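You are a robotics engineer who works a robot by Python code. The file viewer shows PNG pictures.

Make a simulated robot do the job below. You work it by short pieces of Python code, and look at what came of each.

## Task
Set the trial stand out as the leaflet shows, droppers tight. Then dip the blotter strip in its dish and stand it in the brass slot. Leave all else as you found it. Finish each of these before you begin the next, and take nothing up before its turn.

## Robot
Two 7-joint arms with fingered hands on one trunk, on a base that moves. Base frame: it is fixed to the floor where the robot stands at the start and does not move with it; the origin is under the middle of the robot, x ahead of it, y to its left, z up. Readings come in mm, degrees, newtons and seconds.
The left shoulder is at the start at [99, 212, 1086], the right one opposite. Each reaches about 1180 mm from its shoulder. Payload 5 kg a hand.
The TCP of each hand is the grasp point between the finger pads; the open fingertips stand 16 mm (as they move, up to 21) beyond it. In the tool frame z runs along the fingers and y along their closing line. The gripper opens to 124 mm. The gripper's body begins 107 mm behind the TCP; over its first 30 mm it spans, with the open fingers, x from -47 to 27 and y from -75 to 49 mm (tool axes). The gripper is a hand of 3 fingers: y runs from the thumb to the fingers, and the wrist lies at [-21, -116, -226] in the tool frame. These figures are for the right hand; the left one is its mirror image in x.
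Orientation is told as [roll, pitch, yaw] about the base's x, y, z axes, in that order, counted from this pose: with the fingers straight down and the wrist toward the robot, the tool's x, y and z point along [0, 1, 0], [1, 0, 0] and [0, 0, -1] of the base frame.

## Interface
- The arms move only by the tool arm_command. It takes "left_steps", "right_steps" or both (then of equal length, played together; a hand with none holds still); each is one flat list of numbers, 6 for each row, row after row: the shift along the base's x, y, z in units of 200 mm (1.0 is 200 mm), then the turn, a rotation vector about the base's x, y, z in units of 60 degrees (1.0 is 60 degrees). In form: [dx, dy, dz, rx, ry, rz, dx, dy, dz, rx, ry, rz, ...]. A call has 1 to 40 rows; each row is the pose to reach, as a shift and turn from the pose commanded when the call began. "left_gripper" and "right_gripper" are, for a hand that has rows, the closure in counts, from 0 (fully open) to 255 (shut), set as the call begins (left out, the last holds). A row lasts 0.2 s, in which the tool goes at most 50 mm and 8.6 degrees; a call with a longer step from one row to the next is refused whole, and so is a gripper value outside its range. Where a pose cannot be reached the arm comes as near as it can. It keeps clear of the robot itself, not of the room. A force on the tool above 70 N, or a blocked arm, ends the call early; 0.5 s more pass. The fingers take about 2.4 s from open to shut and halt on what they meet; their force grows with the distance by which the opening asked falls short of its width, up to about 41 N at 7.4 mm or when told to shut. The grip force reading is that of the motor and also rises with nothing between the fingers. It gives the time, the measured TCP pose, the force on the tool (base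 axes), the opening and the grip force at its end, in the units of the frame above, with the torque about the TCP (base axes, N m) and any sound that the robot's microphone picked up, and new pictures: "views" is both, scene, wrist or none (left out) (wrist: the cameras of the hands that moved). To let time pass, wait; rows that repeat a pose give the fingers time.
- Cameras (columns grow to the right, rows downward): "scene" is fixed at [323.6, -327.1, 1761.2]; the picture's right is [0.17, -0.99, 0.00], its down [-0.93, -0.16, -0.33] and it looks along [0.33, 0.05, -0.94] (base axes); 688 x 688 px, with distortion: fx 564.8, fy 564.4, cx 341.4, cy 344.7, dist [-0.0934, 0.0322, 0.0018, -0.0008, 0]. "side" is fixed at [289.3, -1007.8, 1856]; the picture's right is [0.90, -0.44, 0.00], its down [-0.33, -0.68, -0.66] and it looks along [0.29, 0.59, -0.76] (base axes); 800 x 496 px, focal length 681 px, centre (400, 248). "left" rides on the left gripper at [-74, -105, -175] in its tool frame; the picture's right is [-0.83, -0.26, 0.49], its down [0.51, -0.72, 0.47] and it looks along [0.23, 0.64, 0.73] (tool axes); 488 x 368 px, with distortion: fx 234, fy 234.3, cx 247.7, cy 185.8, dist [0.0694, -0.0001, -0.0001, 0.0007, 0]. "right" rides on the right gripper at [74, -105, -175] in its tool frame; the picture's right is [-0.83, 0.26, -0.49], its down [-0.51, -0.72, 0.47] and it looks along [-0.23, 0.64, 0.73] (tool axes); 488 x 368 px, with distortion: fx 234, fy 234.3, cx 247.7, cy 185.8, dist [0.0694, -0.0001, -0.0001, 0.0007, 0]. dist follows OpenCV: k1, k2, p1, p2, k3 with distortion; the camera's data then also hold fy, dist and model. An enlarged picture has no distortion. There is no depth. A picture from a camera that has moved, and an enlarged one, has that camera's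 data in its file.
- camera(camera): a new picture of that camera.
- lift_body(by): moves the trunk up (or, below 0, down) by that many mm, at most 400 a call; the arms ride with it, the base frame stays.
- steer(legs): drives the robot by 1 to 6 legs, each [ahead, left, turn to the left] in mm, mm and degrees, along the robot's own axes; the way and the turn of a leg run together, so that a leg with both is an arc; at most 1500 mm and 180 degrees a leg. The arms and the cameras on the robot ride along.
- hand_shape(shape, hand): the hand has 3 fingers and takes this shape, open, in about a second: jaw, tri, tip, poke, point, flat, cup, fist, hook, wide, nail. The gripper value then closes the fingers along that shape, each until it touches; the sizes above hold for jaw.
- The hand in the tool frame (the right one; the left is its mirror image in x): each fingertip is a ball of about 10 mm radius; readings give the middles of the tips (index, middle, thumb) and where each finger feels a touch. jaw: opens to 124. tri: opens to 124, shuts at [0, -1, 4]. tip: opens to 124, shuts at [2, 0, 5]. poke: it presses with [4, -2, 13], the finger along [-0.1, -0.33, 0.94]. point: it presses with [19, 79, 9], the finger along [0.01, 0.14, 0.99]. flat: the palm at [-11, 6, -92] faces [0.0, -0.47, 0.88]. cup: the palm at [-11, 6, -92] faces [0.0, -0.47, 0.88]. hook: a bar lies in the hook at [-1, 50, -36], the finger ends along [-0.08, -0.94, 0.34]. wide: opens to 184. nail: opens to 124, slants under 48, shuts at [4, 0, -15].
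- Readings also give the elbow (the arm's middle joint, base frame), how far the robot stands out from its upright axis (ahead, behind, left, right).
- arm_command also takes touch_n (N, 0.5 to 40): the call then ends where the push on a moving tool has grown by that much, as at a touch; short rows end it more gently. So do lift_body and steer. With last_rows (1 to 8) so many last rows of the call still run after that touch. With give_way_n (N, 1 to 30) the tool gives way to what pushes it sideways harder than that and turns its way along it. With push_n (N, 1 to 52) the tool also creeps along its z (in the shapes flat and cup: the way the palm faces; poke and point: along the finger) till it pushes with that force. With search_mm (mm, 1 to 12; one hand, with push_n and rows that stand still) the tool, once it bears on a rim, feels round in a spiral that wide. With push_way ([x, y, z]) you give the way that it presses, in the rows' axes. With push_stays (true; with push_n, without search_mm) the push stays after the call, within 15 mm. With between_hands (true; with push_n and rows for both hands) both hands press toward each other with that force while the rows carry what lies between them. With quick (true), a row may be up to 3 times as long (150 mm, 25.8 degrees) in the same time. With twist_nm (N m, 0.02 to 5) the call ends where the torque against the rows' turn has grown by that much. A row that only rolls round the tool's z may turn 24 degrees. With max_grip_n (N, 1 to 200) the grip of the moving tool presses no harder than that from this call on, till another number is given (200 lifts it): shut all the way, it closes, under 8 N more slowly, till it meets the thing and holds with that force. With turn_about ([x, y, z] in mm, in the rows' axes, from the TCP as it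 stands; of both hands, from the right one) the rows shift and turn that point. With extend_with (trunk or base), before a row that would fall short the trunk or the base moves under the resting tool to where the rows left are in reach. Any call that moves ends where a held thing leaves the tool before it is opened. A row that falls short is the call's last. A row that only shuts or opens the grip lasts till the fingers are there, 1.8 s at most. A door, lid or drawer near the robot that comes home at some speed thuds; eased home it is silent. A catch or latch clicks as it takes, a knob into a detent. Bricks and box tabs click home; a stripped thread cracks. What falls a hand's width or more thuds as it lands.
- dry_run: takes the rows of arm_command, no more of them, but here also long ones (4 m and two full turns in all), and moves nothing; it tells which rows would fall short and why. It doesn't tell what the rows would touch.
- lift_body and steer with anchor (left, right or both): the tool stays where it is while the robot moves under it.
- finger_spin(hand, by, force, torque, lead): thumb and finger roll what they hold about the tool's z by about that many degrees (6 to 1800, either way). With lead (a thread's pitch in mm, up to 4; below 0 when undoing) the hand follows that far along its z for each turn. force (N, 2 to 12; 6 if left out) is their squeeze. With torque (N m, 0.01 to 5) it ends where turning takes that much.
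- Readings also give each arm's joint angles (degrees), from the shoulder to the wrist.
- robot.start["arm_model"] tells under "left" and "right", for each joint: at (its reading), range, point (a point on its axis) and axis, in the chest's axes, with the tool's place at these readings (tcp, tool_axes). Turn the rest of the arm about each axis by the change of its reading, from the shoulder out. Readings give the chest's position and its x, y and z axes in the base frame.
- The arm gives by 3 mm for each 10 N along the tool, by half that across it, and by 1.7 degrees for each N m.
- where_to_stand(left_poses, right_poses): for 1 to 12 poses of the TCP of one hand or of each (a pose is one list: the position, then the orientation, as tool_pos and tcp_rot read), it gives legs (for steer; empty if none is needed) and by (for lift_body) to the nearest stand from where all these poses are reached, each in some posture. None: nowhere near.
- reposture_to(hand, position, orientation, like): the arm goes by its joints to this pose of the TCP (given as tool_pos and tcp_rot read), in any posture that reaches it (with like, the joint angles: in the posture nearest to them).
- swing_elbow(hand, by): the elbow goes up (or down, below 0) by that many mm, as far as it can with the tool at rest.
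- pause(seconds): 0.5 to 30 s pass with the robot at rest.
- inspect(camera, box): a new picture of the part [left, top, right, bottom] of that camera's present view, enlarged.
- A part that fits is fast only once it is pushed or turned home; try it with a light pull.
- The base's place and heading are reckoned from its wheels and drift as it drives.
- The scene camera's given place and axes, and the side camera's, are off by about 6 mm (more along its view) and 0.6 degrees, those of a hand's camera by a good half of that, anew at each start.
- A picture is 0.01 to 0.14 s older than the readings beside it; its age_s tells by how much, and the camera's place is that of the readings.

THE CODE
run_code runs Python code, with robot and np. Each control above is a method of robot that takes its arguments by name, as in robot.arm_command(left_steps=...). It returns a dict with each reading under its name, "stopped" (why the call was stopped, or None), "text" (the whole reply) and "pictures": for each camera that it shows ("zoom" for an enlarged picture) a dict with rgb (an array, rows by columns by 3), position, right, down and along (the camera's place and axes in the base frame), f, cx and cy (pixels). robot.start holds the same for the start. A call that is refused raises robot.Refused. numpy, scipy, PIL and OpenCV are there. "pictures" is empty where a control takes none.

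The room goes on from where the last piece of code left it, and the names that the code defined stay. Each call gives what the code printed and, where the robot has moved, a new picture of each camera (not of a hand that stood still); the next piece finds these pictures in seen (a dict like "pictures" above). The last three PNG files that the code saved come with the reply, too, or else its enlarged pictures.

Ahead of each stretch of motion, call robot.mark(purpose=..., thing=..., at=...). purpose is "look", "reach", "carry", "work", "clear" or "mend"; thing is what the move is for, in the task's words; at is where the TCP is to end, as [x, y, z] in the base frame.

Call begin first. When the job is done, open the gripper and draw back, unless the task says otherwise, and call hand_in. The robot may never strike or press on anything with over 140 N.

Request:
begin()

```text
The code runs in /workdir/runs/start0.
clock: 0.0
left_tool_pos: [636.0, -44.8, 990.1]
left_tcp_rot: [0.1, 0.1, 0.1]
left_wrist_force: [0.0, 0.3, -0.8]
left_torque: [0.0, 0.01, 0.0]
left_finger_gap: 123.9
left_finger_force: 0.0
left_shape: jaw
left_fingertips: [[-8.5, 71.1, 4.2], [15.8, 71.6, 4.7], [0.1, -71.8, 2.0]]
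left_joint angles: [116.0, 23.6, -61.6, 123.4, 54.6, -115.2, 80.6]
left_elbow: [546.9, 376.1, 1023.3]
right_tool_pos: [496.0, -637.7, 988.3]
right_tcp_rot: [0.1, 0.0, 0.1]
right_wrist_force: [1.0, 0.5, 0.3]
right_torque: [0.02, 0.0, 0.01]
right_finger_gap: 123.8
right_finger_force: 0.1
right_shape: jaw
right_fingertips: [[8.7, 70.8, 3.8], [-16.2, 70.9, 5.3], [0.7, -72.6, 1.9]]
right_joint angles: [45.9, 146.7, -48.0, 117.0, 2.1, 21.0, 122.0]
right_elbow: [59.3, -495.9, 1470.8]
trunk travel left (down, up): [-275.0, 288.0]
robot x, y, heading: [4.7, -0.5, -0.1]
stands out: [732.0, 297.0, 460.0, 734.0]
chest position: [83.7, -0.5, 1098.3]
chest axes: [[0.8074, 0.0, -0.59], [0.0, 1.0, 0.0], [0.59, 0.0, 0.8074]]
at 0 s; pictures: scene, right, left, side
```

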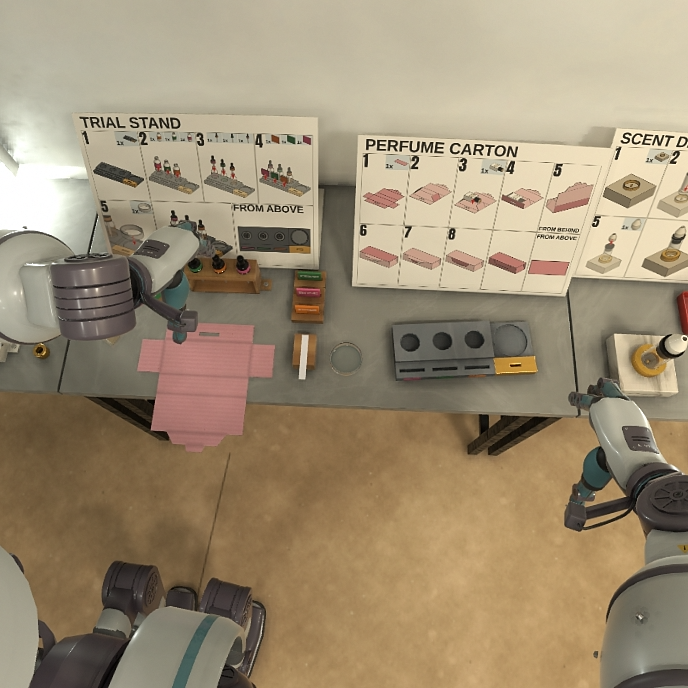

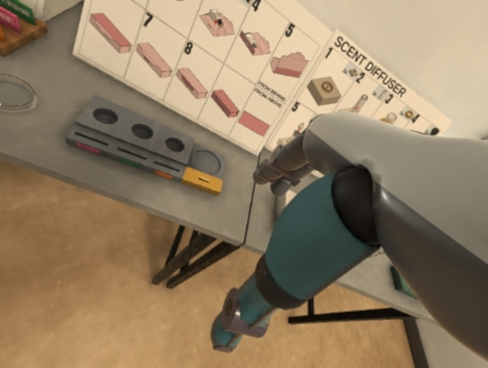

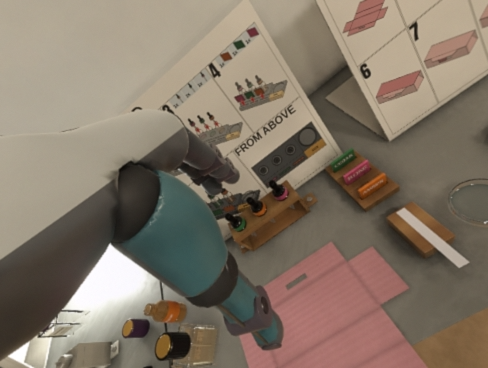

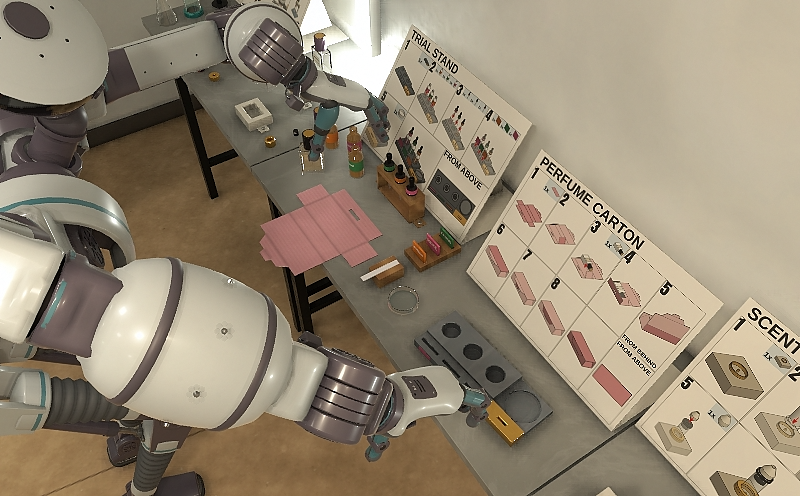

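```python
from PIL import Image
import os
def sv(p,name):
    Image.fromarray(p['rgb']).save(name)
r=robot.inspect(camera='scene',box=[70,105,200,235]); sv(r['pictures']['zoom'],'a.png'); print(r['text'])
r=robot.inspect(camera='scene',box=[190,110,325,245]); sv(r['pictures']['zoom'],'b.png')
r=robot.inspect(camera='scene',box=[180,190,340,350]); sv(r['pictures']['zoom'],'c.png')
print(robot.start.keys())
print(robot.start['arm_model'])
```

```text
4.97 times; it has an f, cx and cy of its own
dict_keys(['stopped', 'text', 'clock', 'left_tool_pos', 'left_tcp_rot', 'left_wrist_force', 'left_torque', 'left_finger_gap', 'left_finger_force', 'left_shape', 'left_fingertips', 'left_joint angles', 'left_elbow', 'right_tool_pos', 'right_tcp_rot', 'right_wrist_force', 'right_torque', 'right_finger_gap', 'right_finger_force', 'right_shape', 'right_fingertips', 'right_joint angles', 'right_elbow', 'trunk travel left (down, up)', 'robot x, y, heading', 'stands out', 'chest position', 'chest axes', 'pictures', 'arm_model'])
{'left': {'at': [116.02, 23.61, -61.56, 123.44, 54.62, -115.17, 80.62], 'range': [[-66.0, 170.0], [-23.0, 147.0], [-147.0, 147.0], [2.0, 144.0], [-164.0, 164.0], [-115.0, 115.0], [-172.0, 172.0]], 'point': [[20.0, 127.9, 0.0], [20.0, 211.7, 0.0], [138.2, 269.2, 57.7], [417.8, 374.4, 213.2], [393.2, 244.3, 274.1], [283.9, -23.9, 353.6], [336.5, -23.9, 337.6]], 'axis': [[0.0, -1.0, 0.0], [-0.4386, 0.0, 0.8987], [-0.8234, -0.4005, -0.4019], [0.5571, -0.4363, -0.7066], [0.3639, 0.8931, -0.2645], [-0.286, -0.1631, -0.9442], [-0.9571, -0.0003, 0.2899]], 'slides': [False, False, False, False, False, False, False], 'tcp': [510.4, -45.2, 239.8], 'tool_axes': [[-0.0003, 1.0, -0.0001], [0.8075, 0.0003, 0.5899], [0.5899, 0.0001, -0.8075]]}, 'right': {'at': [45.92, 146.68, -47.99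, 116.95, 2.13, 21.04, 122.03], 'range': [[-66.0, 170.0], [-23.0, 147.0], [-147.0, 147.0], [2.0, 144.0], [-164.0, 164.0], [-115.0, 115.0], [-172.0, 172.0]], 'point': [[20.0, -128.0, 0.0], [20.0, -211.7, 0.0], [-66.2, -290.6, 83.4], [-239.9, -496.9, 285.1], [-112.7, -567.6, 294.5], [172.1, -659.0, 268.1], [224.7, -659.0, 252.2]], 'axis': [[0.0, -1.0, 0.0], [-0.6957, 0.0, -0.7184], [-0.6002, -0.5494, 0.5813], [0.2528, 0.5592, 0.7895], [0.9485, -0.3044, -0.088], [0.2455, 0.5302, 0.8115], [0.9572, 0.0, -0.2896]], 'slides': [False, False, False, False, False, False, False], 'tcp': [398.6, -637.6, 154.4], 'tool_axes': [[0.0, 1.0, 0.0001], [0.8073, -0.0001, 0.5901], [0.5901, 0.0001, -0.8073]]}}
at 0 s; pictures: a.png, b.png, c.png
```

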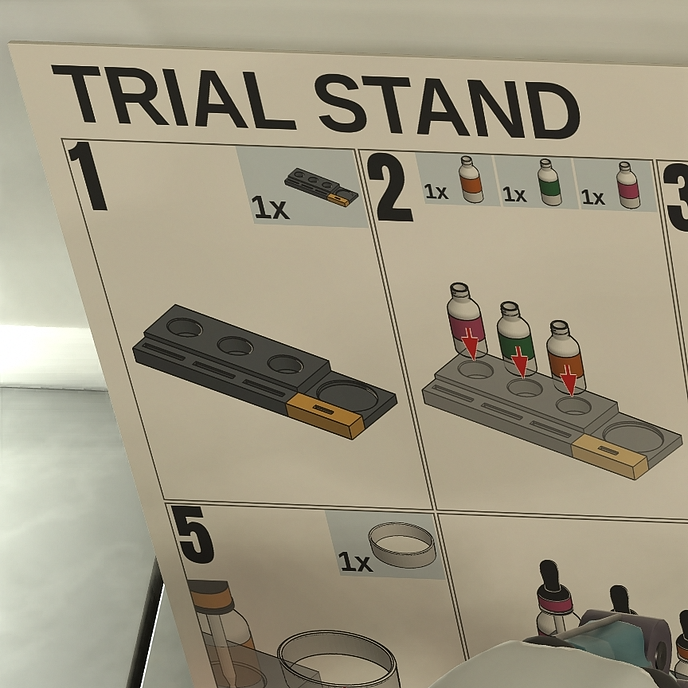

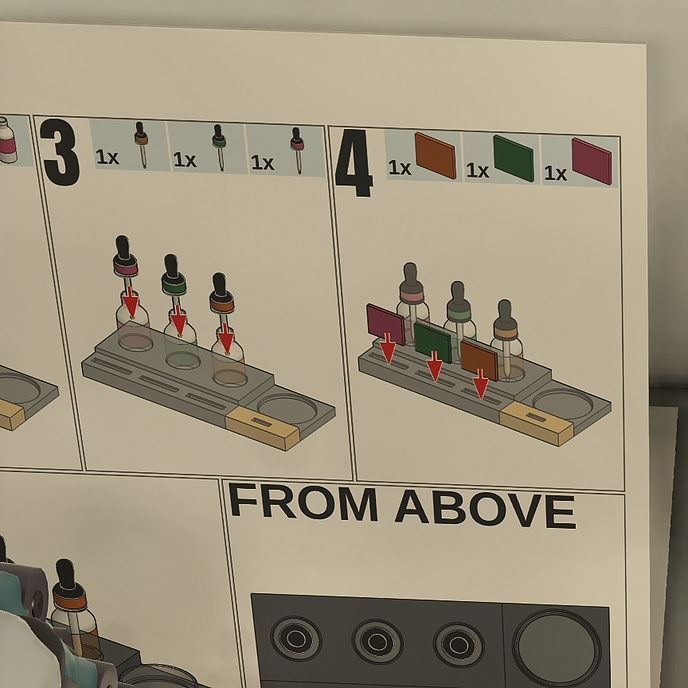

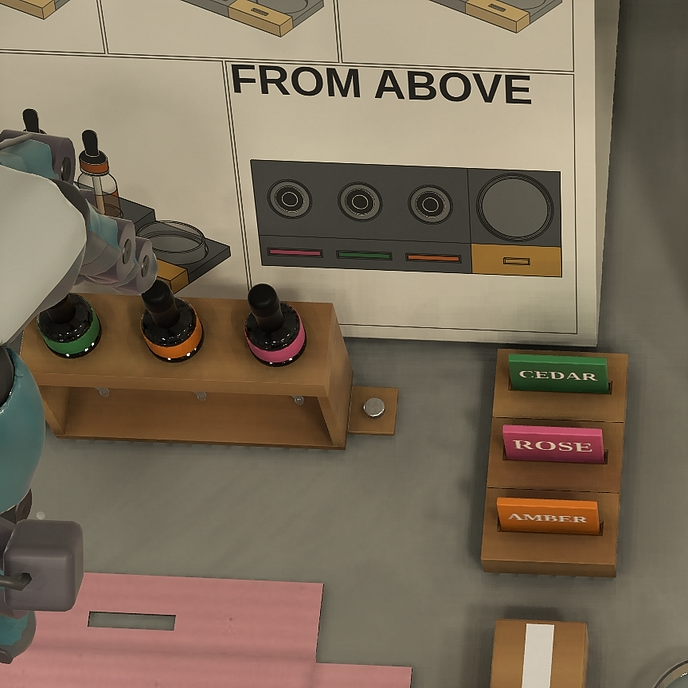

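```python
r=robot.inspect(camera='scene',box=[385,270,545,430]); sv(r['pictures']['zoom'],'a.png'); print(r['text'])
r=robot.inspect(camera='scene',box=[270,290,385,405]); sv(r['pictures']['zoom'],'b.png')
r=robot.inspect(camera='side',box=[290,100,450,230]); sv(r['pictures']['zoom'],'c.png')
print({k:(v if k!='rgb' else v.shape) for k,v in r['pictures']['zoom'].items()})
for c in robot.start['pictures']:
    print(c,{k:(v if k!='rgb' else v.shape) for k,v in robot.start['pictures'][c].items()})
```

```text
4.22 times; it has an f, cx and cy of its own
{'position': array([  289.3, -1007.8,  1856. ]), 'right': array([ 0.9001, -0.4357,  0.    ]), 'down': array([-0.3292, -0.68  , -0.6552]), 'along': array([ 0.2855,  0.5897, -0.7555]), 'f': 2599.7, 'cx': 514.5, 'cy': 564.7, 'age_s': 0.055, 'rgb': (496, 800, 3)}
scene {'position': array([ 323.6, -327.1, 1761.2]), 'right': array([ 0.1658, -0.9862,  0.    ]), 'down': array([-0.9307, -0.1565, -0.3305]), 'along': array([ 0.3259,  0.0548, -0.9438]), 'f': 564.8, 'cx': 341.4, 'cy': 344.7, 'fy': 564.4, 'dist': array([-0.0934,  0.0322,  0.0018, -0.0008,  0.    ]), 'model': 'radial', 'age_s': 0.072, 'rgb': (688, 688, 3)}
right {'position': array([ 390.5, -563.5, 1162.8]), 'right': array([ 0.2619, -0.8298,  0.4928]), 'down': array([-0.7225, -0.5071, -0.4697]), 'along': array([ 0.6397, -0.233 , -0.7325]), 'f': 234.0, 'cx': 247.7, 'cy': 185.8, 'fy': 234.3, 'dist': array([ 0.0694, -0.0001, -0.0001,  0.0007,  0.    ]), 'model': 'radial', 'age_s': 0.041, 'rgb': (368, 488, 3)}
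left {'position': array([ 530.8, -118.2, 1165.3]), 'right': array([-0.2619, -0.8307, -0.4913]), 'down': array([-0.7223,  0.5063, -0.4711]), 'along': array([ 0.64  ,  0.2314, -0.7326]), 'f': 234.0, 'cx': 247.7, 'cy': 185.8, 'fy': 234.3, 'dist': array([ 0.0694, -0.0001, -0.0001,  0.0007,  0.    ]), 'model': 'radial', 'age_s': 0.051, 'rgb': (368, 488, 3)}
side {'position': array([  289.3, -1007.8,  1856. ]), 'right': array([ 0.9001, -0.4357,  0.    ]), 'down': array([-0.3292, -0.68  , -0.6552]), 'along': array([ 0.2855,  0.5897, -0.7555]), 'f': 681.4, 'cx': 400.0, 'cy': 248.0, 'age_s': 0.055, 'rgb': (496, 800, 3)}
at 0 s; pictures: a.png, b.png, c.png
```

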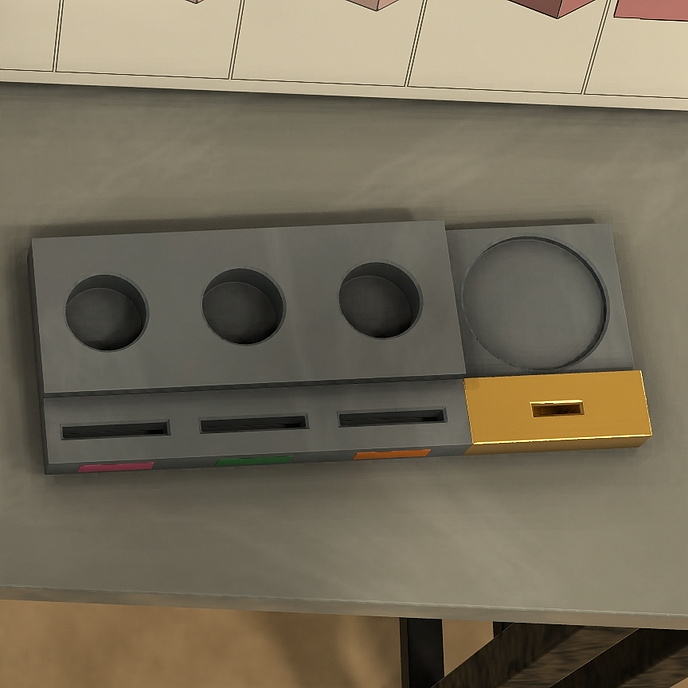

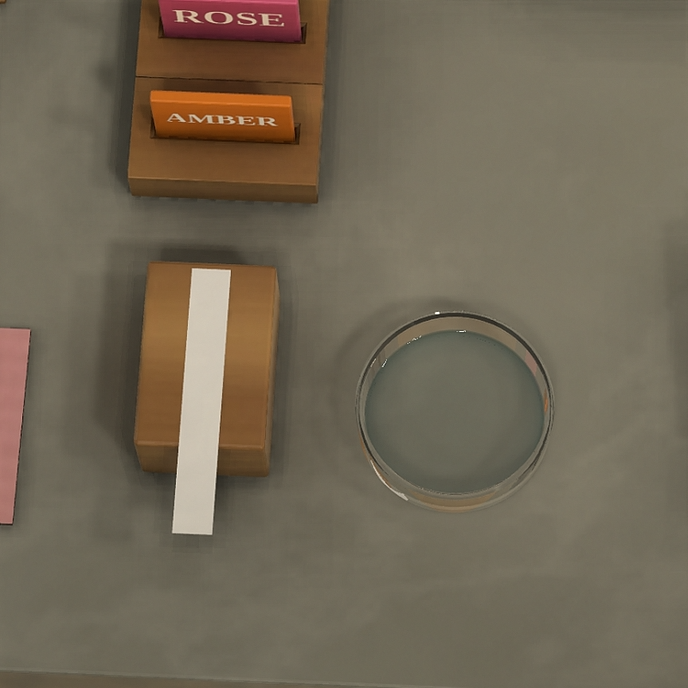

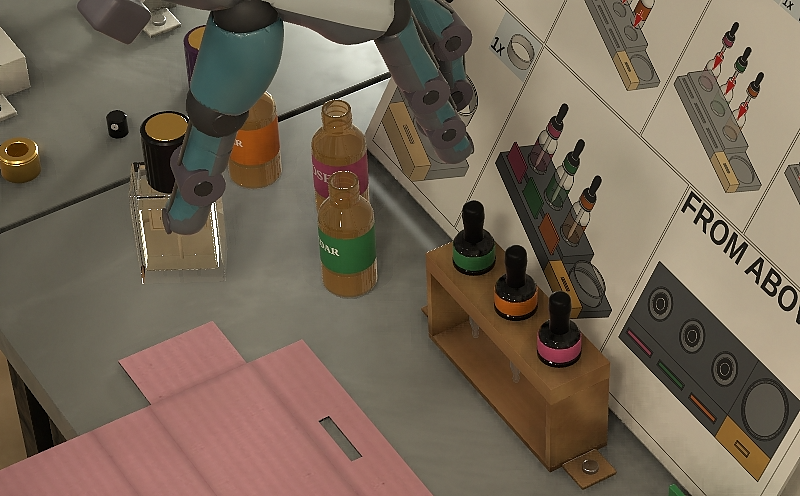

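```python
r=robot.inspect(camera='left',box=[100,260,260,368]); sv(r['pictures']['zoom'],'a.png'); print(r['text'])
r=robot.inspect(camera='side',box=[340,200,480,320]); sv(r['pictures']['zoom'],'b.png')
r=robot.inspect(camera='side',box=[400,300,570,450]); sv(r['pictures']['zoom'],'c.png')
```

```text
3.14 times; it has an f, cx and cy of its own
at 0 s; pictures: a.png, b.png, c.png
```

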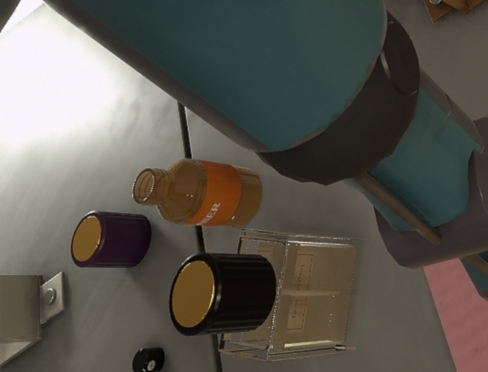

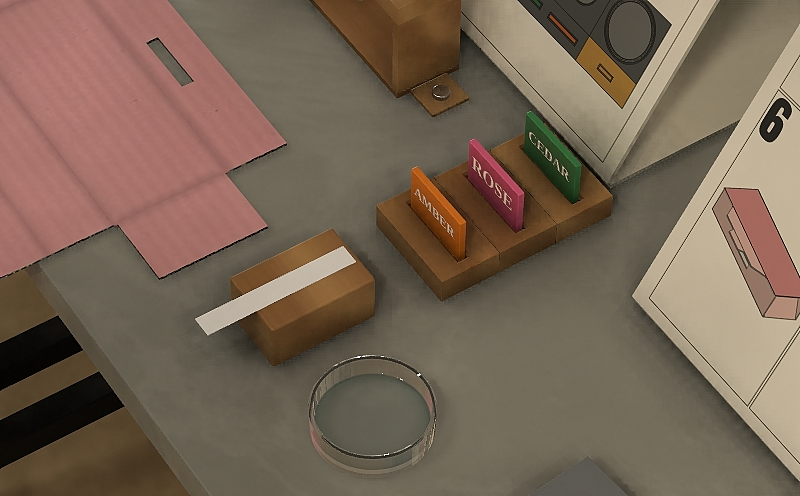

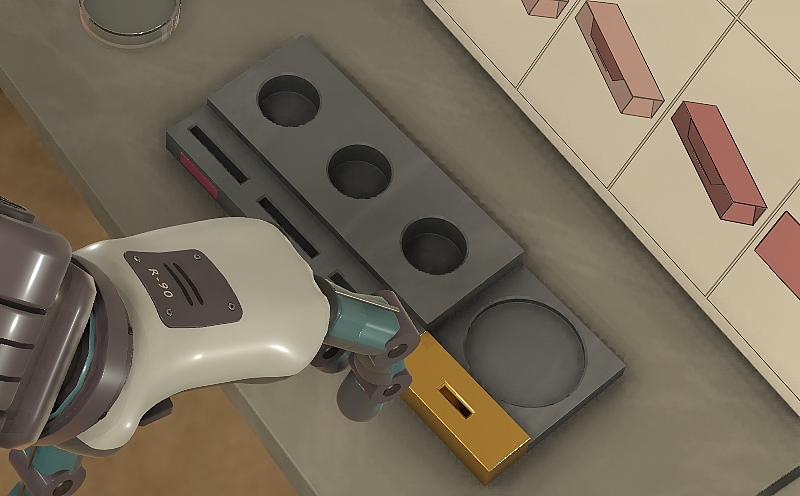

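```python
import cv2
from PIL import ImageDraw
from scipy.spatial.transform import Rotation as Rot
np.set_printoptions(precision=1,suppress=True,linewidth=150)
def ray(p,u,v):
    if 'dist' in p and p.get('dist') is not None:
        K=np.array([[p['f'],0,p['cx']],[0,p.get('fy',p['f']),p['cy']],[0,0,1.]])
        x,y=cv2.undistortPointsIter(np.array([[[u,v]]],float),K,np.array(p['dist']),None,None,(3,50,1e-9))[0,0]
    else:
        x=(u-p['cx'])/p['f'];y=(v-p['cy'])/p['f']
    d=np.array(p['along'])+x*np.array(p['right'])+y*np.array(p['down'])
    return np.array(p['position'],float),d/np.linalg.norm(d)
def onz(p,u,v,z):
    o,d=ray(p,u,v); return o+d*(z-o[2])/d[2]
def tri(*obs):
    A=np.zeros((3,3));b=np.zeros(3);R=[]
    for p,u,v in obs:
        o,d=ray(p,u,v);M=np.eye(3)-np.outer(d,d);A+=M;b+=M@o;R.append((o,M))
    X=np.linalg.solve(A,b)
    return X,np.array([np.linalg.norm(M@(X-o)) for o,M in R])
def proj(p,P):
    q=np.array(P,float)-p['position']
    x=q@p['right']/(q@p['along']);y=q@p['down']/(q@p['along'])
    if 'dist' in p and p.get('dist') is not None:
        k1,k2,p1,p2,k3=p['dist'];r2=x*x+y*y;f=1+k1*r2+k2*r2*r2+k3*r2**3
        x,y=x*f+2*p1*x*y+p2*(r2+2*x*x),y*f+p1*(r2+2*y*y)+2*p2*x*y
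    return np.array([p['cx']+p['f']*x,p['cy']+p.get('fy',p['f'])*y])
def zoom(cam,box,name=None):
    p=robot.inspect(camera=cam,box=[int(b) for b in box])['pictures']['zoom']
    if name: sv(p,name)
    return p
Z={}
Z['sc_stand']=zoom('scene',[385,270,545,430])
Z['sc_dish']=zoom('scene',[270,290,385,405])
Z['sc_rack']=zoom('scene',[180,190,340,350])
Z['sd_bot']=zoom('side',[290,100,450,230])
Z['l_bot']=zoom('left',[100,260,260,368])
Z['sd_dish']=zoom('side',[340,200,480,320])
Z['sd_stand']=zoom('side',[400,300,570,450])
def T(name,*obs):
    X,e=tri(*[(Z[k],u,v) for k,u,v in obs]); print(name,X,e); return X
T('stand top BL',('sc_stand',33,238),('sd_stand',304,36))
T('stand top BR',('sc_stand',444,221),('sd_stand',523,252))
T('stand top FL',('sc_stand',43,392),('sd_stand',207,99))
T('stand top FR',('sc_stand',465,374),('sd_stand',432,322))
T('low BR',('sc_stand',610,224),('sd_stand',625,368))
T('brass FR',('sc_stand',651,436),('sd_stand',488,472))
T('brass BR',('sc_stand',641,371),('sd_stand',529,438))
T('slot',('sc_stand',557,409),('sd_stand',457,400))
T('h1',('sc_stand',107,313),('sd_stand',289,100))
T('h2',('sc_stand',244,306),('sd_stand',360,171))
T('h3',('sc_stand',381,300),('sd_stand',434,246))
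T('dishwell',('sc_stand',535,303),('sd_stand',526,351))
T('strip NL',('sc_dish',172,533),('sd_dish',195,319))
T('strip NR',('sc_dish',212,534),('sd_dish',208,335))
T('strip FL',('sc_dish',192,268),('sd_dish',344,246))
T('strip FR',('sc_dish',231,269),('sd_dish',357,262))
T('dish rim',('sc_dish',455,403),('sd_dish',373,406))
T('amber card L',('sc_dish',151,92),('sd_dish',414,167))
T('amber card R',('sc_dish',292,96),('sd_dish',464,221))
T('pink dropper top',('sc_rack',262,294),('sd_bot',560,297))
T('orange dropper top',('sc_rack',157,290),('sd_bot',515,251))
T('screw',('sc_rack',373,407),('sd_bot',590,465))
T('block FR bottom',('sc_dish',269,475),('sd_dish',274,364))
T('cardholder FR bottom',('sc_dish',318,202),('sd_dish',443,300))
```

```text
stand top BL [ 721.8 -358.3  776. ] [2.9 2.9]
stand top BR [ 759.2 -537.3  777.3] [2.5 2.5]
stand top FL [ 651.  -372.4  775.5] [2.3 2.3]
stand top FR [ 691.  -552.3  777.1] [4.1 4.1]
low BR [ 776.3 -614.3  763.1] [2.4 2.4]
brass FR [ 676.6 -635.2  770.9] [2.5 2.5]
brass BR [ 705.2 -629.   772.2] [2.5 2.5]
slot [ 682.7 -594.2  771.1] [3.1 3.1]
h1 [ 691.5 -395.1  777.9] [2.9 2.9]
h2 [ 704.7 -454.   777.6] [2.8 2.8]
h3 [ 717.3 -513.   777.4] [2.6 2.6]
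dishwell [ 733.2 -583.3  764. ] [3.2 3.2]
strip NL [ 586.8 -205.3  782.2] [2.6 2.6]
strip NR [ 588.5 -217.3  782.4] [2.6 2.6]
strip FL [ 672.  -195.   781.8] [2.8 2.8]
strip FR [ 673.5 -207.   781.7] [2.7 2.7]
dish rim [ 645.7 -282.2  769.9] [2.6 2.6]
amber card L [ 722.3 -173.1  794.3] [2.2 2.2]
amber card R [ 727.9 -216.8  795.6] [2.4 2.4]
pink dropper top [769.9 -68.1 863.3] [2.7 2.7]
orange dropper top [763.5 -24.5 864.6] [2.4 2.4]
screw [ 773.9 -101.4  757.1] [3. 3.]
block FR bottom [ 617.7 -228.2  755.4] [2.9 2.9]
cardholder FR bottom [ 711.5 -226.8  752.8] [3.2 3.2]
at 0 s; pictures: 015_zoom.png, 016_zoom.png, 017_zoom.png
```

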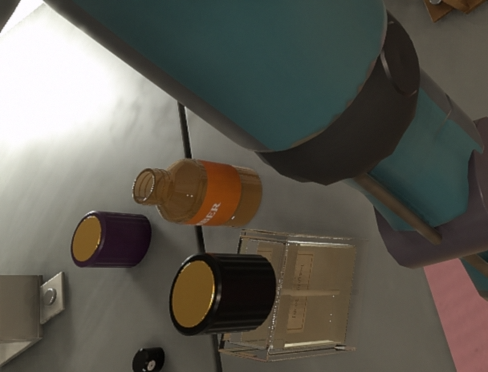

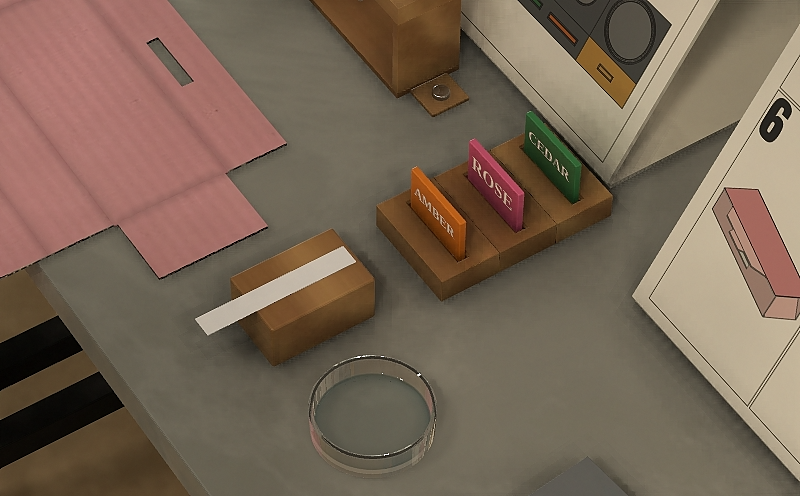

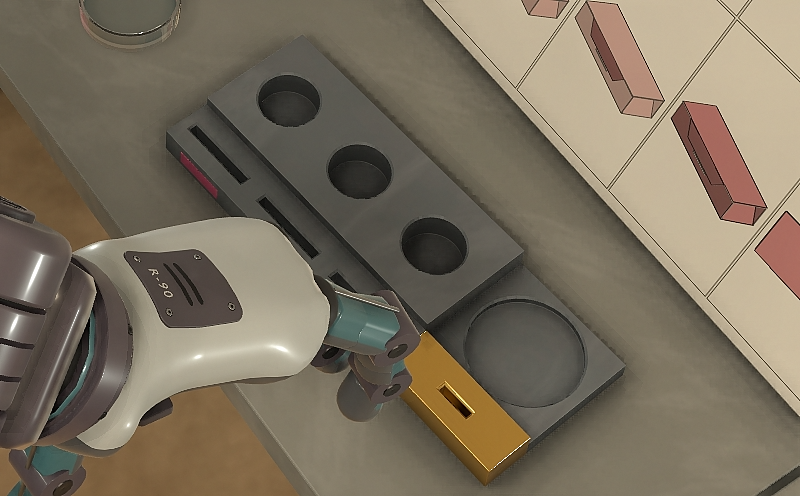

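```python
Z['sd_bot2']=zoom('side',[315,110,385,190],'a.png')
Z['sd_drop']=zoom('side',[360,140,440,230],'b.png')
Z['l_drop']=zoom('left',[210,165,330,260],'c.png')
for k in ['sd_bot2','sd_drop','l_drop']: print(k,Z[k]['f'])
```

```text
sd_bot2 4224.5
sd_drop 3755.1
l_drop 923.9
at 0 s; pictures: a.png, b.png, c.png
```

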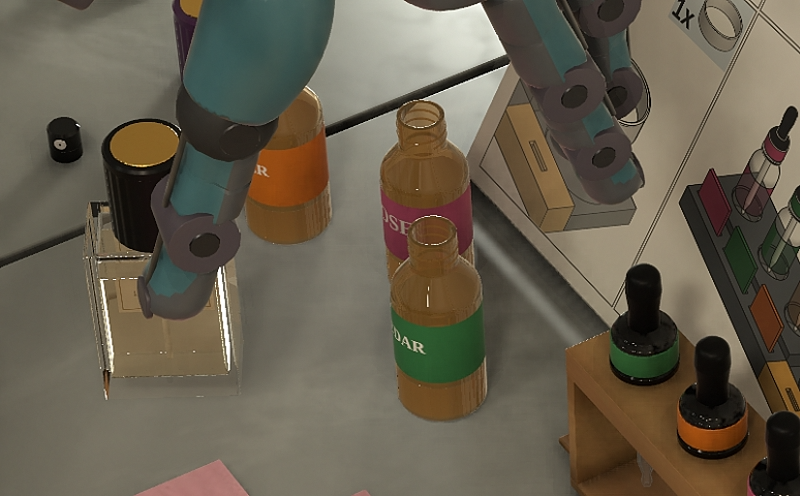

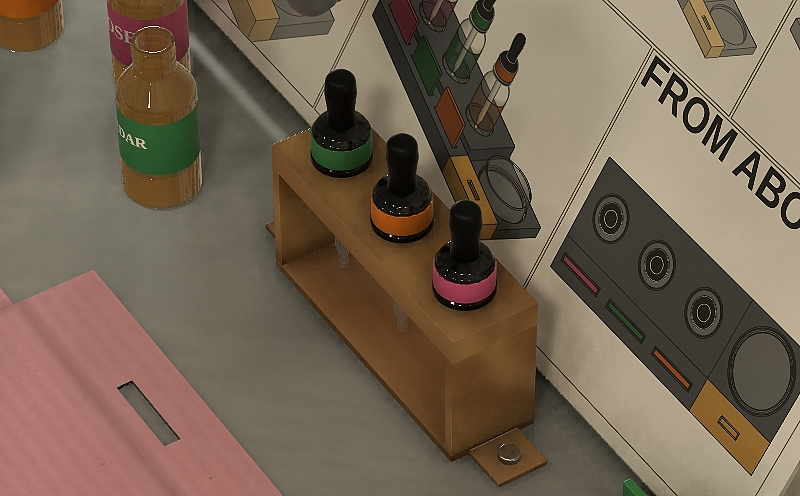

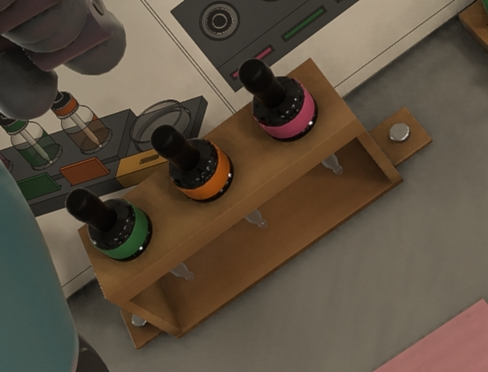

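```python
Z['l_cards']=zoom('left',[320,140,488,275],'a.png')
Z['r_stand']=zoom('right',[60,80,230,208],'b.png')
Z['sc_leaf']=zoom('scene',[340,120,620,400],'c.png')
```

```text
at 0 s; pictures: a.png, b.png, c.png
```

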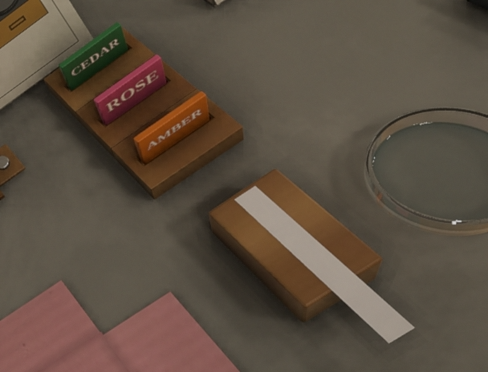

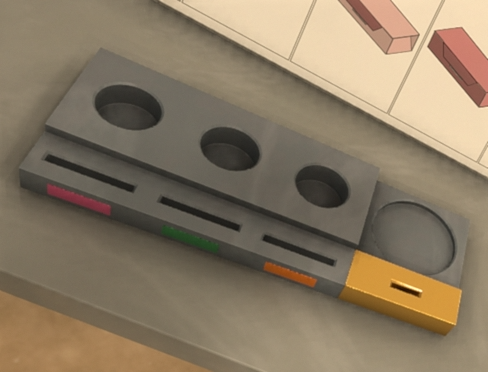

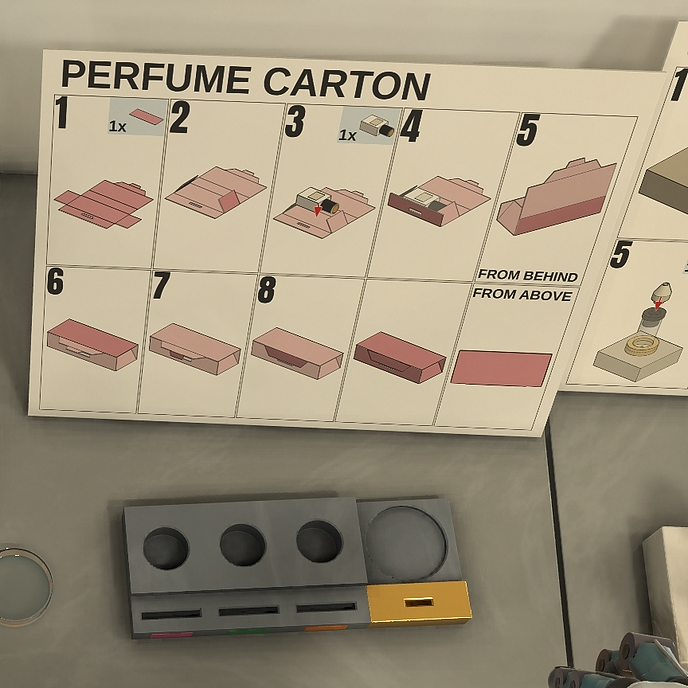

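```python
from scipy.optimize import least_squares
CAMS=['scene','side','left','right']
def camof(k): return {'sc':'scene','sd':'side','l':'left','r':'right'}[k.split('_')[0]]
for k in Z: Z[k]['cam']=camof(k)
_z0=zoom
def zoom(cam,box,name=None):
    p=robot.inspect(camera=cam,box=[int(b) for b in box])['pictures']['zoom']; p['cam']=cam
    if name: sv(p,name)
    return p
COR={c:np.zeros(6) for c in CAMS}
def fix(p,cor=None):
    c=(cor or COR)[p['cam']]
    M=np.array([p['right'],p['down'],p['along']]).T
    u,_,vt=np.linalg.svd(M);M=u@vt
    M2=M@Rot.from_rotvec(np.radians(c[3:])).as_matrix()
    q=dict(p);q['position']=np.array(p['position'])+M@c[:3];q['right'],q['down'],q['along']=M2.T
    return q
OBS={}  # name -> list of (key,u,v)
KNOWN={} # name -> (xyz,sigma)
def add(n,*o): OBS.setdefault(n,[]).extend(o)
add('sBL',('sc_stand',33,238),('sd_stand',304,36),('r_stand',101,49))
add('sBR',('sc_stand',444,221),('sd_stand',523,252),('r_stand',379,169))
add('sFL',('sc_stand',43,392),('sd_stand',207,99),('r_stand',46,127))
add('sFR',('sc_stand',465,374),('r_stand',360,244))
add('lowBR',('sc_stand',610,224),('sd_stand',625,368),('r_stand',469,217))
add('brFR',('sc_stand',651,436),('sd_stand',488,472),('r_stand',455,324))
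add('brBR',('sc_stand',641,371),('sd_stand',529,438),('r_stand',461,291))
add('bslot',('sc_stand',557,409),('sd_stand',457,400),('r_stand',406,289))
add('h1',('sc_stand',107,313),('sd_stand',289,100),('r_stand',129,106.5))
add('h2',('sc_stand',244,306),('sd_stand',360,171),('r_stand',230,148.5))
add('h3',('sc_stand',381,300),('sd_stand',434,246),('r_stand',322,186.5))
add('dwell',('sc_stand',535,303),('sd_stand',526,351),('r_stand',413,238))
add('stNL',('sc_dish',172,533),('sd_dish',195,319),('l_cards',389,343))
add('stNR',('sc_dish',212,534),('sd_dish',208,335),('l_cards',415,327))
add('stFL',('sc_dish',192,268),('sd_dish',344,246),('l_cards',234,198))
add('stFR',('sc_dish',231,269),('sd_dish',357,262),('l_cards',255,185))
add('chFRb',('sc_dish',318,202),('sd_dish',443,300),('l_cards',243,140))
add('dpink',('sc_rack',262,296),('sd_drop',465,214),('l_drop',256,75))
add('dorange',('sc_rack',157,293),('sd_drop',402,147),('l_drop',166,140))
add('screw',('sc_rack',373,407),('sd_drop',510,453),('l_drop',400,132))
add('rackBR',('sc_rack',334,303),('sd_drop',537,295),('l_drop',311,58))
add('flapA',('sc_rack',323,583),('sd_dish',287,145),('l_cards',62,281))
add('flapB',('sc_dish',30,329),('sd_dish',269,229),('l_cards',171,292))
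PTS={}
def bundle(verbose=True):
    names=[n for n in OBS if len(OBS[n])>1 or n in KNOWN]
    X0=[KNOWN[n][0] if n in KNOWN else tri(*[(fix(Z[k]),u,v) for k,u,v in OBS[n]])[0] for n in names]
    x0=np.r_[np.concatenate([COR[c] for c in CAMS]),np.ravel(X0)]
    keys=set(k for n in names for k,_,_ in OBS[n])
    def res(x):
        cor={c:x[6*i:6*i+6] for i,c in enumerate(CAMS)}
        F={k:fix(Z[k],cor) for k in keys}
        X=x[24:].reshape(-1,3);r=[]
        for n,P in zip(names,X):
            for k,u,v in OBS[n]:
                p=F[k];dist=np.linalg.norm(P-p['position'])
                s=np.hypot(1.0,0.4*p['f']/dist)
                r.extend((proj(p,P)-[u,v])/s)
            if n in KNOWN: r.extend((P-KNOWN[n][0])/KNOWN[n][1])
        for c in CAMS:
            s=np.array([4,4,6,.4,.4,.4])*(1 if c in('scene','side') else .55)
            r.extend(cor[c]/s)
        return np.array(r)
    s=least_squares(res,x0,loss='soft_l1',f_scale=2)
    for i,c in enumerate(CAMS): COR[c]=s.x[6*i:6*i+6].copy()
    for n,P in zip(names,s.x[24:].reshape(-1,3)): PTS[n]=P
    if verbose:
        for c in CAMS: print(c,np.round(COR[c],2).tolist())
        for n in names:
            e=[np.linalg.norm(proj(fix(Z[k]),PTS[n])-[u,v])*np.linalg.norm(PTS[n]-Z[k]['position'])/Z[k]['f'] for k,u,v in OBS[n]]
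            print(n,PTS[n],np.array(e))
bundle()
R0=np.array([[0,1,0],[1,0,0],[0,0,-1.]]).T
def Rof(rpy): return Rot.from_euler('xyz',rpy,degrees=True).as_matrix()@R0
def rpyof(R): return Rot.from_matrix(R@R0.T).as_euler('xyz',degrees=True)
S=robot.start
def tips(S,h): return np.array(S[h+'_tool_pos'])+np.array(S[h+'_fingertips'])@Rof(S[h+'_tcp_rot']).T
def draw(p,pts,name,rad=None,up=1):
    im=Image.fromarray(p['rgb']); 
    if up!=1: im=im.resize((im.width*up,im.height*up),Image.LANCZOS)
    d=ImageDraw.Draw(im);q=fix(p)
    for P in pts:
        u,v=(proj(q,P)+.5)*up-.5
        r=rad*q['f']/((np.array(P)-q['position'])@q['along'])*up if rad else 2
        d.ellipse([u-r,v-r,u+r,v+r],outline=(255,0,0)); d.point([u,v],fill=(255,255,0))
    im.save(name)
draw(Z['sd_bot2'],tips(S,'left'),'a.png',10)
Z['sc_rt']=zoom('scene',[550,370,650,470]);draw(Z['sc_rt'],tips(S,'right'),'b.png',10)
Z['sc_lt']=zoom('scene',[130,235,245,350]);draw(Z['sc_lt'],tips(S,'left'),'c.png',10)
```

```text
scene [1.07, 1.81, -8.92, 0.07, -0.1, -0.44]
side [-0.12, -1.72, -0.53, 0.09, -0.41, -0.32]
left [1.81, 0.73, 0.11, 0.02, 0.17, 0.32]
right [-0.51, -1.91, 1.57, 0.04, 0.08, 0.08]
sBL [ 713.4 -357.4  790.6] [0.1 0.4 0.5]
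sBR [ 752.  -534.8  791.9] [0.3 0.4 0.1]
sFL [ 644.  -372.1  788.7] [0.3 0.6 0.4]
sFR [ 683.4 -550.6  791.6] [0.7 1.4]
lowBR [ 769.2 -610.6  779.4] [0.2 1.1 2.3]
brFR [ 670.9 -632.6  786. ] [0.1 0.2 0.2]
brBR [ 699.1 -626.3  786.7] [0.4 0.3 0.8]
bslot [ 676.5 -592.   785.5] [0.3 0.6 0.6]
h1 [ 683.9 -394.2  792.3] [0.3 0.2 0.3]
h2 [ 697.4 -452.4  791.7] [0.1 0.1 0.3]
h3 [ 710.4 -511.   791.5] [0.2 0.1 0.3]
dwell [ 726.7 -580.6  777.6] [0.4 0.8 1.3]
stNL [ 578.8 -206.4  795.4] [0.1 0.2 0.1]
stNR [ 580.4 -218.4  795.9] [0.2 0.2 0.2]
stFL [ 663.3 -195.7  795.5] [0.4 0.1 0.8]
stFR [ 664.8 -207.6  795.5] [0.2 0.2 0.4]
chFRb [ 702.7 -226.5  765.8] [0.3 0.6 0.5]
dpink [759.4 -68.3 872.9] [0.7 0.2 0.5]
dorange [753.7 -23.9 873.1] [0.4 0.2 0.4]
screw [ 764.  -102.   770.5] [0.4 0.3 0.6]
rackBR [780.3 -88.2 837.1] [1.1 1.2 0.9]
flapA [676.6 -97.4 765.3] [0.1 0.3 0.2]
flapB [ 644.6 -145.4  764.7] [0.4 0.3 0.4]
at 0 s; pictures: a.png, b.png, c.png
```

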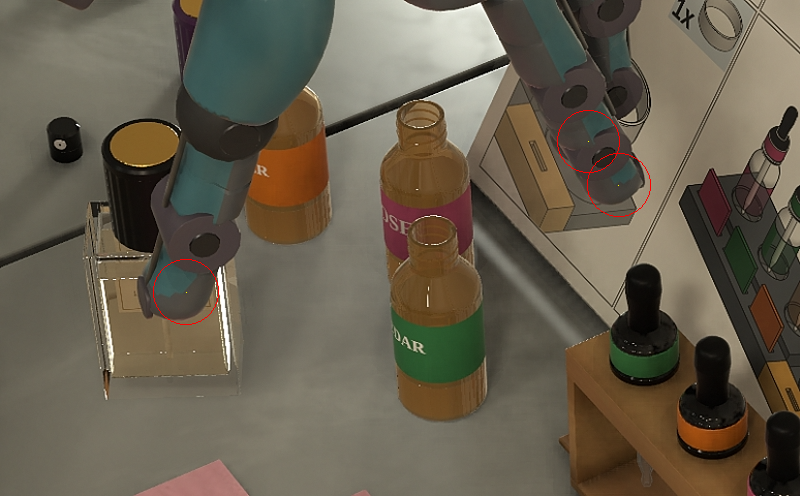

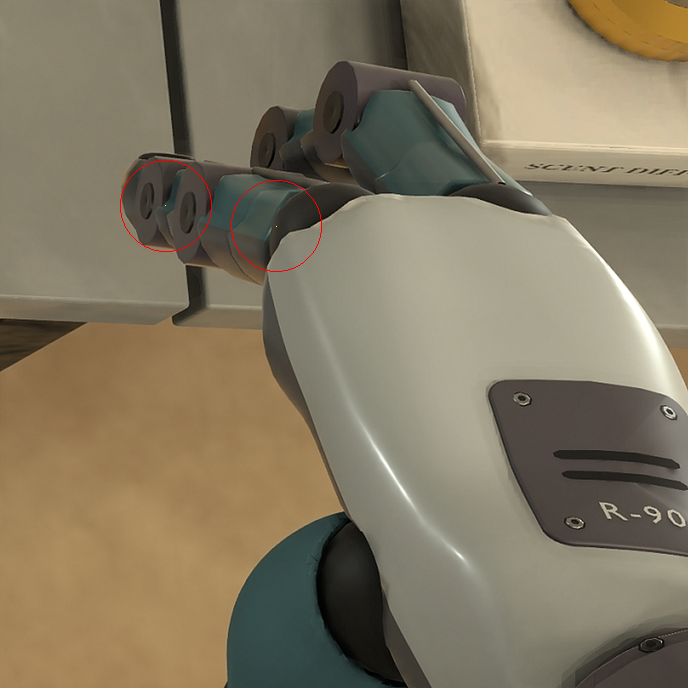

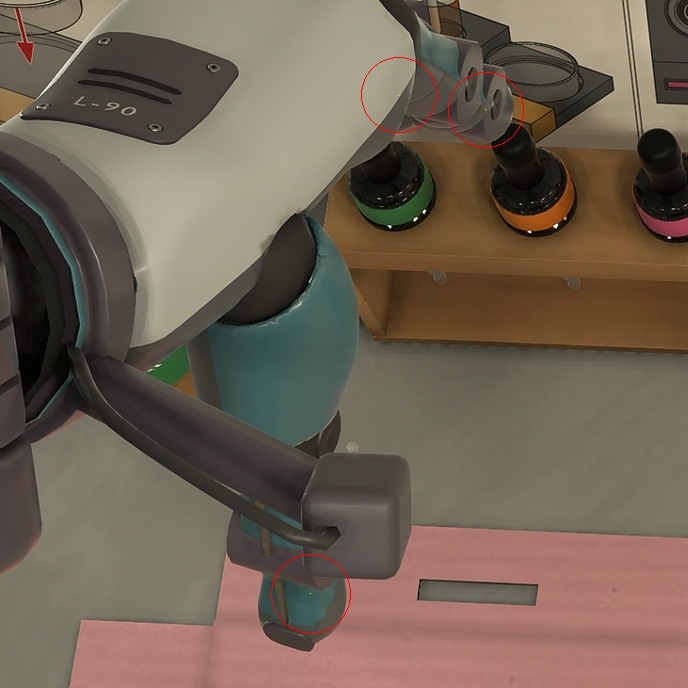

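```python
tl=tips(S,'left');tr=tips(S,'right')
KNOWN['Lth0']=(tl[2],1.5);add('Lth0',('sd_bot2',180,288),('sc_lt',305,600))
KNOWN['Lix0']=(tl[0],1.5);add('Lix0',('sd_bot2',611,174))
KNOWN['Rix0']=(tr[0],1.5);add('Rix0',('sc_rt',165,204),('sd_stand',358,400))
bundle()
def ON(k,u,v,z): return onz(fix(Z[k]),u,v,z)
def TT(name,*obs):
    X,e=tri(*[(fix(Z[k]),u,v) for k,u,v in obs]); print(name,X,e); return X
def px(k,P): p=fix(Z[k]); return ((np.array(P)-p['position'])@p['along'])/p['f']
zt=np.mean([PTS['flapA'][2],PTS['flapB'][2],PTS['chFRb'][2]])-.5;print('table',zt)
g=ON('sd_bot2',443,391,zt);print('green base',g,'dia',90*px('sd_bot2',g))
for z in range(830,860,4): print(z,ON('sd_bot2',433,230,z),ON('sd_bot2',420,114,z),ON('l_bot',146,186,z))
print('orange base',ON('sd_bot2',290,216,zt))
TT('perfume cap',('sd_bot2',142,143),('l_bot',193,294))
TT('purple cap',('sd_bot',201,37),('l_bot',86,239))
```

```text
scene [0.34, -1.77, -5.27, -0.19, -0.02, -0.1]
side [-10.12, -9.13, 19.97, -0.16, -0.06, -0.03]
left [3.25, -0.15, -1.56, 0.1, 0.31, 0.33]
right [-0.96, -3.85, -1.92, 0.13, 0.04, 0.12]
sBL [ 707.6 -357.9  800.3] [0.1 0.6 0.8]
sBR [ 743.4 -532.6  803.8] [0.5 0.6 0.1]
sFL [ 639.4 -372.1  798.3] [0.2 0.6 0.6]
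sFR [ 676.2 -547.9  803.5] [0.7 1.5]
lowBR [ 759.4 -606.9  792.4] [0.3 1.3 2.5]
brFR [ 662.8 -627.9  799.7] [0.1 0.2 0.2]
brBR [ 690.5 -621.9  800. ] [0.5 0.3 0.8]
bslot [ 668.7 -588.3  798.7] [0.3 0.6 0.7]
h1 [ 678.3 -394.2  802.3] [0.3 0.2 0.4]
h2 [ 690.8 -451.5  802.5] [0.1 0.  0.1]
h3 [ 702.9 -509.1  803.2] [0.3 0.2 0.3]
dwell [ 718.  -577.3  790.4] [0.4 0.7 1.3]
stNL [ 577.  -207.9  802.2] [0.3 0.7 0.1]
stNR [ 578.5 -219.8  802.7] [0.3 0.7 0.1]
stFL [ 660.6 -197.7  801.7] [0.5 0.  0.7]
stFR [ 661.9 -209.5  801.8] [0.2 0.1 0.4]
chFRb [ 699.1 -228.4  772.5] [0.6 0.7 0.6]
dpink [757.  -71.8 875.7] [1.4 0.7 0.3]
dorange [752.2 -27.3 874.9] [0.7 0.7 0.4]
screw [ 760.9 -105.4  775.3] [0.3 0.4 0.6]
rackBR [777.3 -91.7 840.9] [1.1 0.7 0.9]
flapA [ 674.5 -100.5  770.4] [0.3 0.1 0.3]
flapB [ 642.4 -148.   770.9] [0.5 0.3 0.6]
Lth0 [563.7 -45.3 989.4] [0.5 0.4]
Lix0 [705.3 -51.2 986.9] [0.3]
Rix0 [ 569.7 -633.5  969.5] [0.3 1.1]
table 770.7900306033961
green base [701.5  99.  770.8] dia 33.44515928005016
830 [709.6 119.5 830. ] [731.2 182.1 830. ] [694.9 238.8 830. ]
834 [707.9 115.2 834. ] [729.5 177.5 834. ] [693.  234.5 834. ]
838 [706.3 110.8 838. ] [727.8 172.9 838. ] [691.  230.2 838. ]
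842 [704.6 106.5 842. ] [726.  168.3 842. ] [689.  225.9 842. ]
846 [702.9 102.1 846. ] [724.3 163.7 846. ] [687.  221.6 846. ]
850 [701.3  97.8 850. ] [722.5 159.1 850. ] [685.  217.3 850. ]
854 [699.6  93.4 854. ] [720.8 154.5 854. ] [683. 213. 854.]
858 [698.   89.1 858. ] [719.1 149.9 858. ] [681.1 208.7 858. ]
orange base [687.5 215.5 770.8]
perfume cap [620.7 176.9 859.5] [0.8 0.8]
purple cap [687.5 298.8 818.9] [1.4 1.4]
at 0 s; pictures: none, as the robot has not moved
```

```python
OBS['Rix0']=[('sc_rt',165,204)]
KNOWN['Rmid0']=(tr[1],1.5);add('Rmid0',('sd_stand',358,400))
for c in CAMS: COR[c][:]=0
bundle()
zt=np.mean([PTS['flapA'][2],PTS['flapB'][2],PTS['chFRb'][2]])-.5;print('table',zt)
g=ON('sd_bot2',443,391,zt);print('green base',g,'dia',90*px('sd_bot2',g))
for z in range(834,856,4): print(z,ON('sd_bot2',433,230,z),ON('sd_bot2',420,114,z),ON('l_bot',146,186,z))
print('orange base',ON('sd_bot2',290,216,zt))
TT('perfume cap',('sd_bot2',142,143),('l_bot',193,294))
draw(Z['sd_stand'],tr,'a.png',10)
Z['r_tips']=zoom('right',[160,120,420,368]);draw(Z['r_tips'],tr,'b.png',10,up=2)
Z['l_tips']=zoom('left',[130,120,390,368]);draw(Z['l_tips'],tl,'c.png',10,up=2)
```

```text
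scene [1.47, 0.36, -7.78, -0.01, -0.05, -0.35]
side [-0.75, -0.01, -1.08, 0.07, -0.32, -0.27]
left [3.11, 0.49, 2.25, 0.05, 0.23, 0.37]
right [-0.25, -0.87, 3.34, -0.05, 0.12, 0.1]
sBL [ 714.5 -358.9  787.8] [0.1 0.4 0.6]
sBR [ 752.8 -536.7  789.2] [0.3 0.4 0.1]
sFL [ 644.9 -373.5  785.9] [0.3 0.6 0.4]
sFR [ 684.1 -552.4  789. ] [0.7 1.4]
lowBR [ 769.9 -612.7  776.7] [0.1 1.1 2.3]
brFR [ 671.4 -634.5  783.5] [0.1 0.3 0.3]
brBR [ 699.6 -628.3  784.1] [0.4 0.3 0.8]
bslot [ 677.1 -593.9  782.9] [0.3 0.6 0.6]
h1 [ 684.8 -395.7  789.5] [0.3 0.2 0.3]
h2 [ 698.3 -454.1  788.9] [0.1 0.1 0.3]
h3 [ 711.2 -512.8  788.8] [0.2 0.1 0.3]
dwell [ 727.3 -582.5  774.9] [0.4 0.8 1.3]
stNL [ 579.9 -207.5  792.5] [0.1 0.2 0.2]
stNR [ 581.5 -219.5  793.1] [0.2 0.2 0.2]
stFL [ 664.6 -196.8  792.6] [0.4 0.1 0.8]
stFR [ 666.1 -208.8  792.6] [0.2 0.2 0.4]
chFRb [ 704.  -227.8  762.9] [0.3 0.6 0.5]
dpink [761.1 -69.3 870.1] [0.8 0.3 0.4]
dorange [755.5 -24.8 870.3] [0.5 0.2 0.5]
screw [ 765.6 -103.1  767.4] [0.4 0.2 0.6]
rackBR [782.  -89.3 834.2] [1.2 1.1 0.9]
flapA [678.1 -98.4 762.2] [0.1 0.3 0.2]
flapB [ 645.9 -146.4  761.7] [0.4 0.3 0.4]
Lth0 [563.6 -45.  987.6] [0.2 0.2]
Lix0 [706.9 -52.2 986.7] [0.2]
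Rix0 [ 567.  -629.3  984.8] [0.]
Rmid0 [ 567.3 -653.2  983.3] [0.1]
table 761.7644830279243
green base [704.7 107.1 761.8] dia 34.18475827648825
834 [708.  115.1 834. ] [729.6 178.8 834. ] [693.4 233.9 834. ]
838 [706.3 110.7 838. ] [727.9 174.2 838. ] [691.5 229.6 838. ]
842 [704.7 106.3 842. ] [726.2 169.5 842. ] [689.5 225.2 842. ]
846 [703.1 101.9 846. ] [724.4 164.9 846. ] [687.5 220.9 846. ]
850 [701.4  97.5 850. ] [722.7 160.2 850. ] [685.5 216.6 850. ]
854 [699.8  93.1 854. ] [721.  155.6 854. ] [683.5 212.3 854. ]
orange base [689.8 226.5 761.8]
perfume cap [618.7 170.8 865.4] [0.5 0.5]
at 0 s; pictures: a.png, b.png, c.png
```

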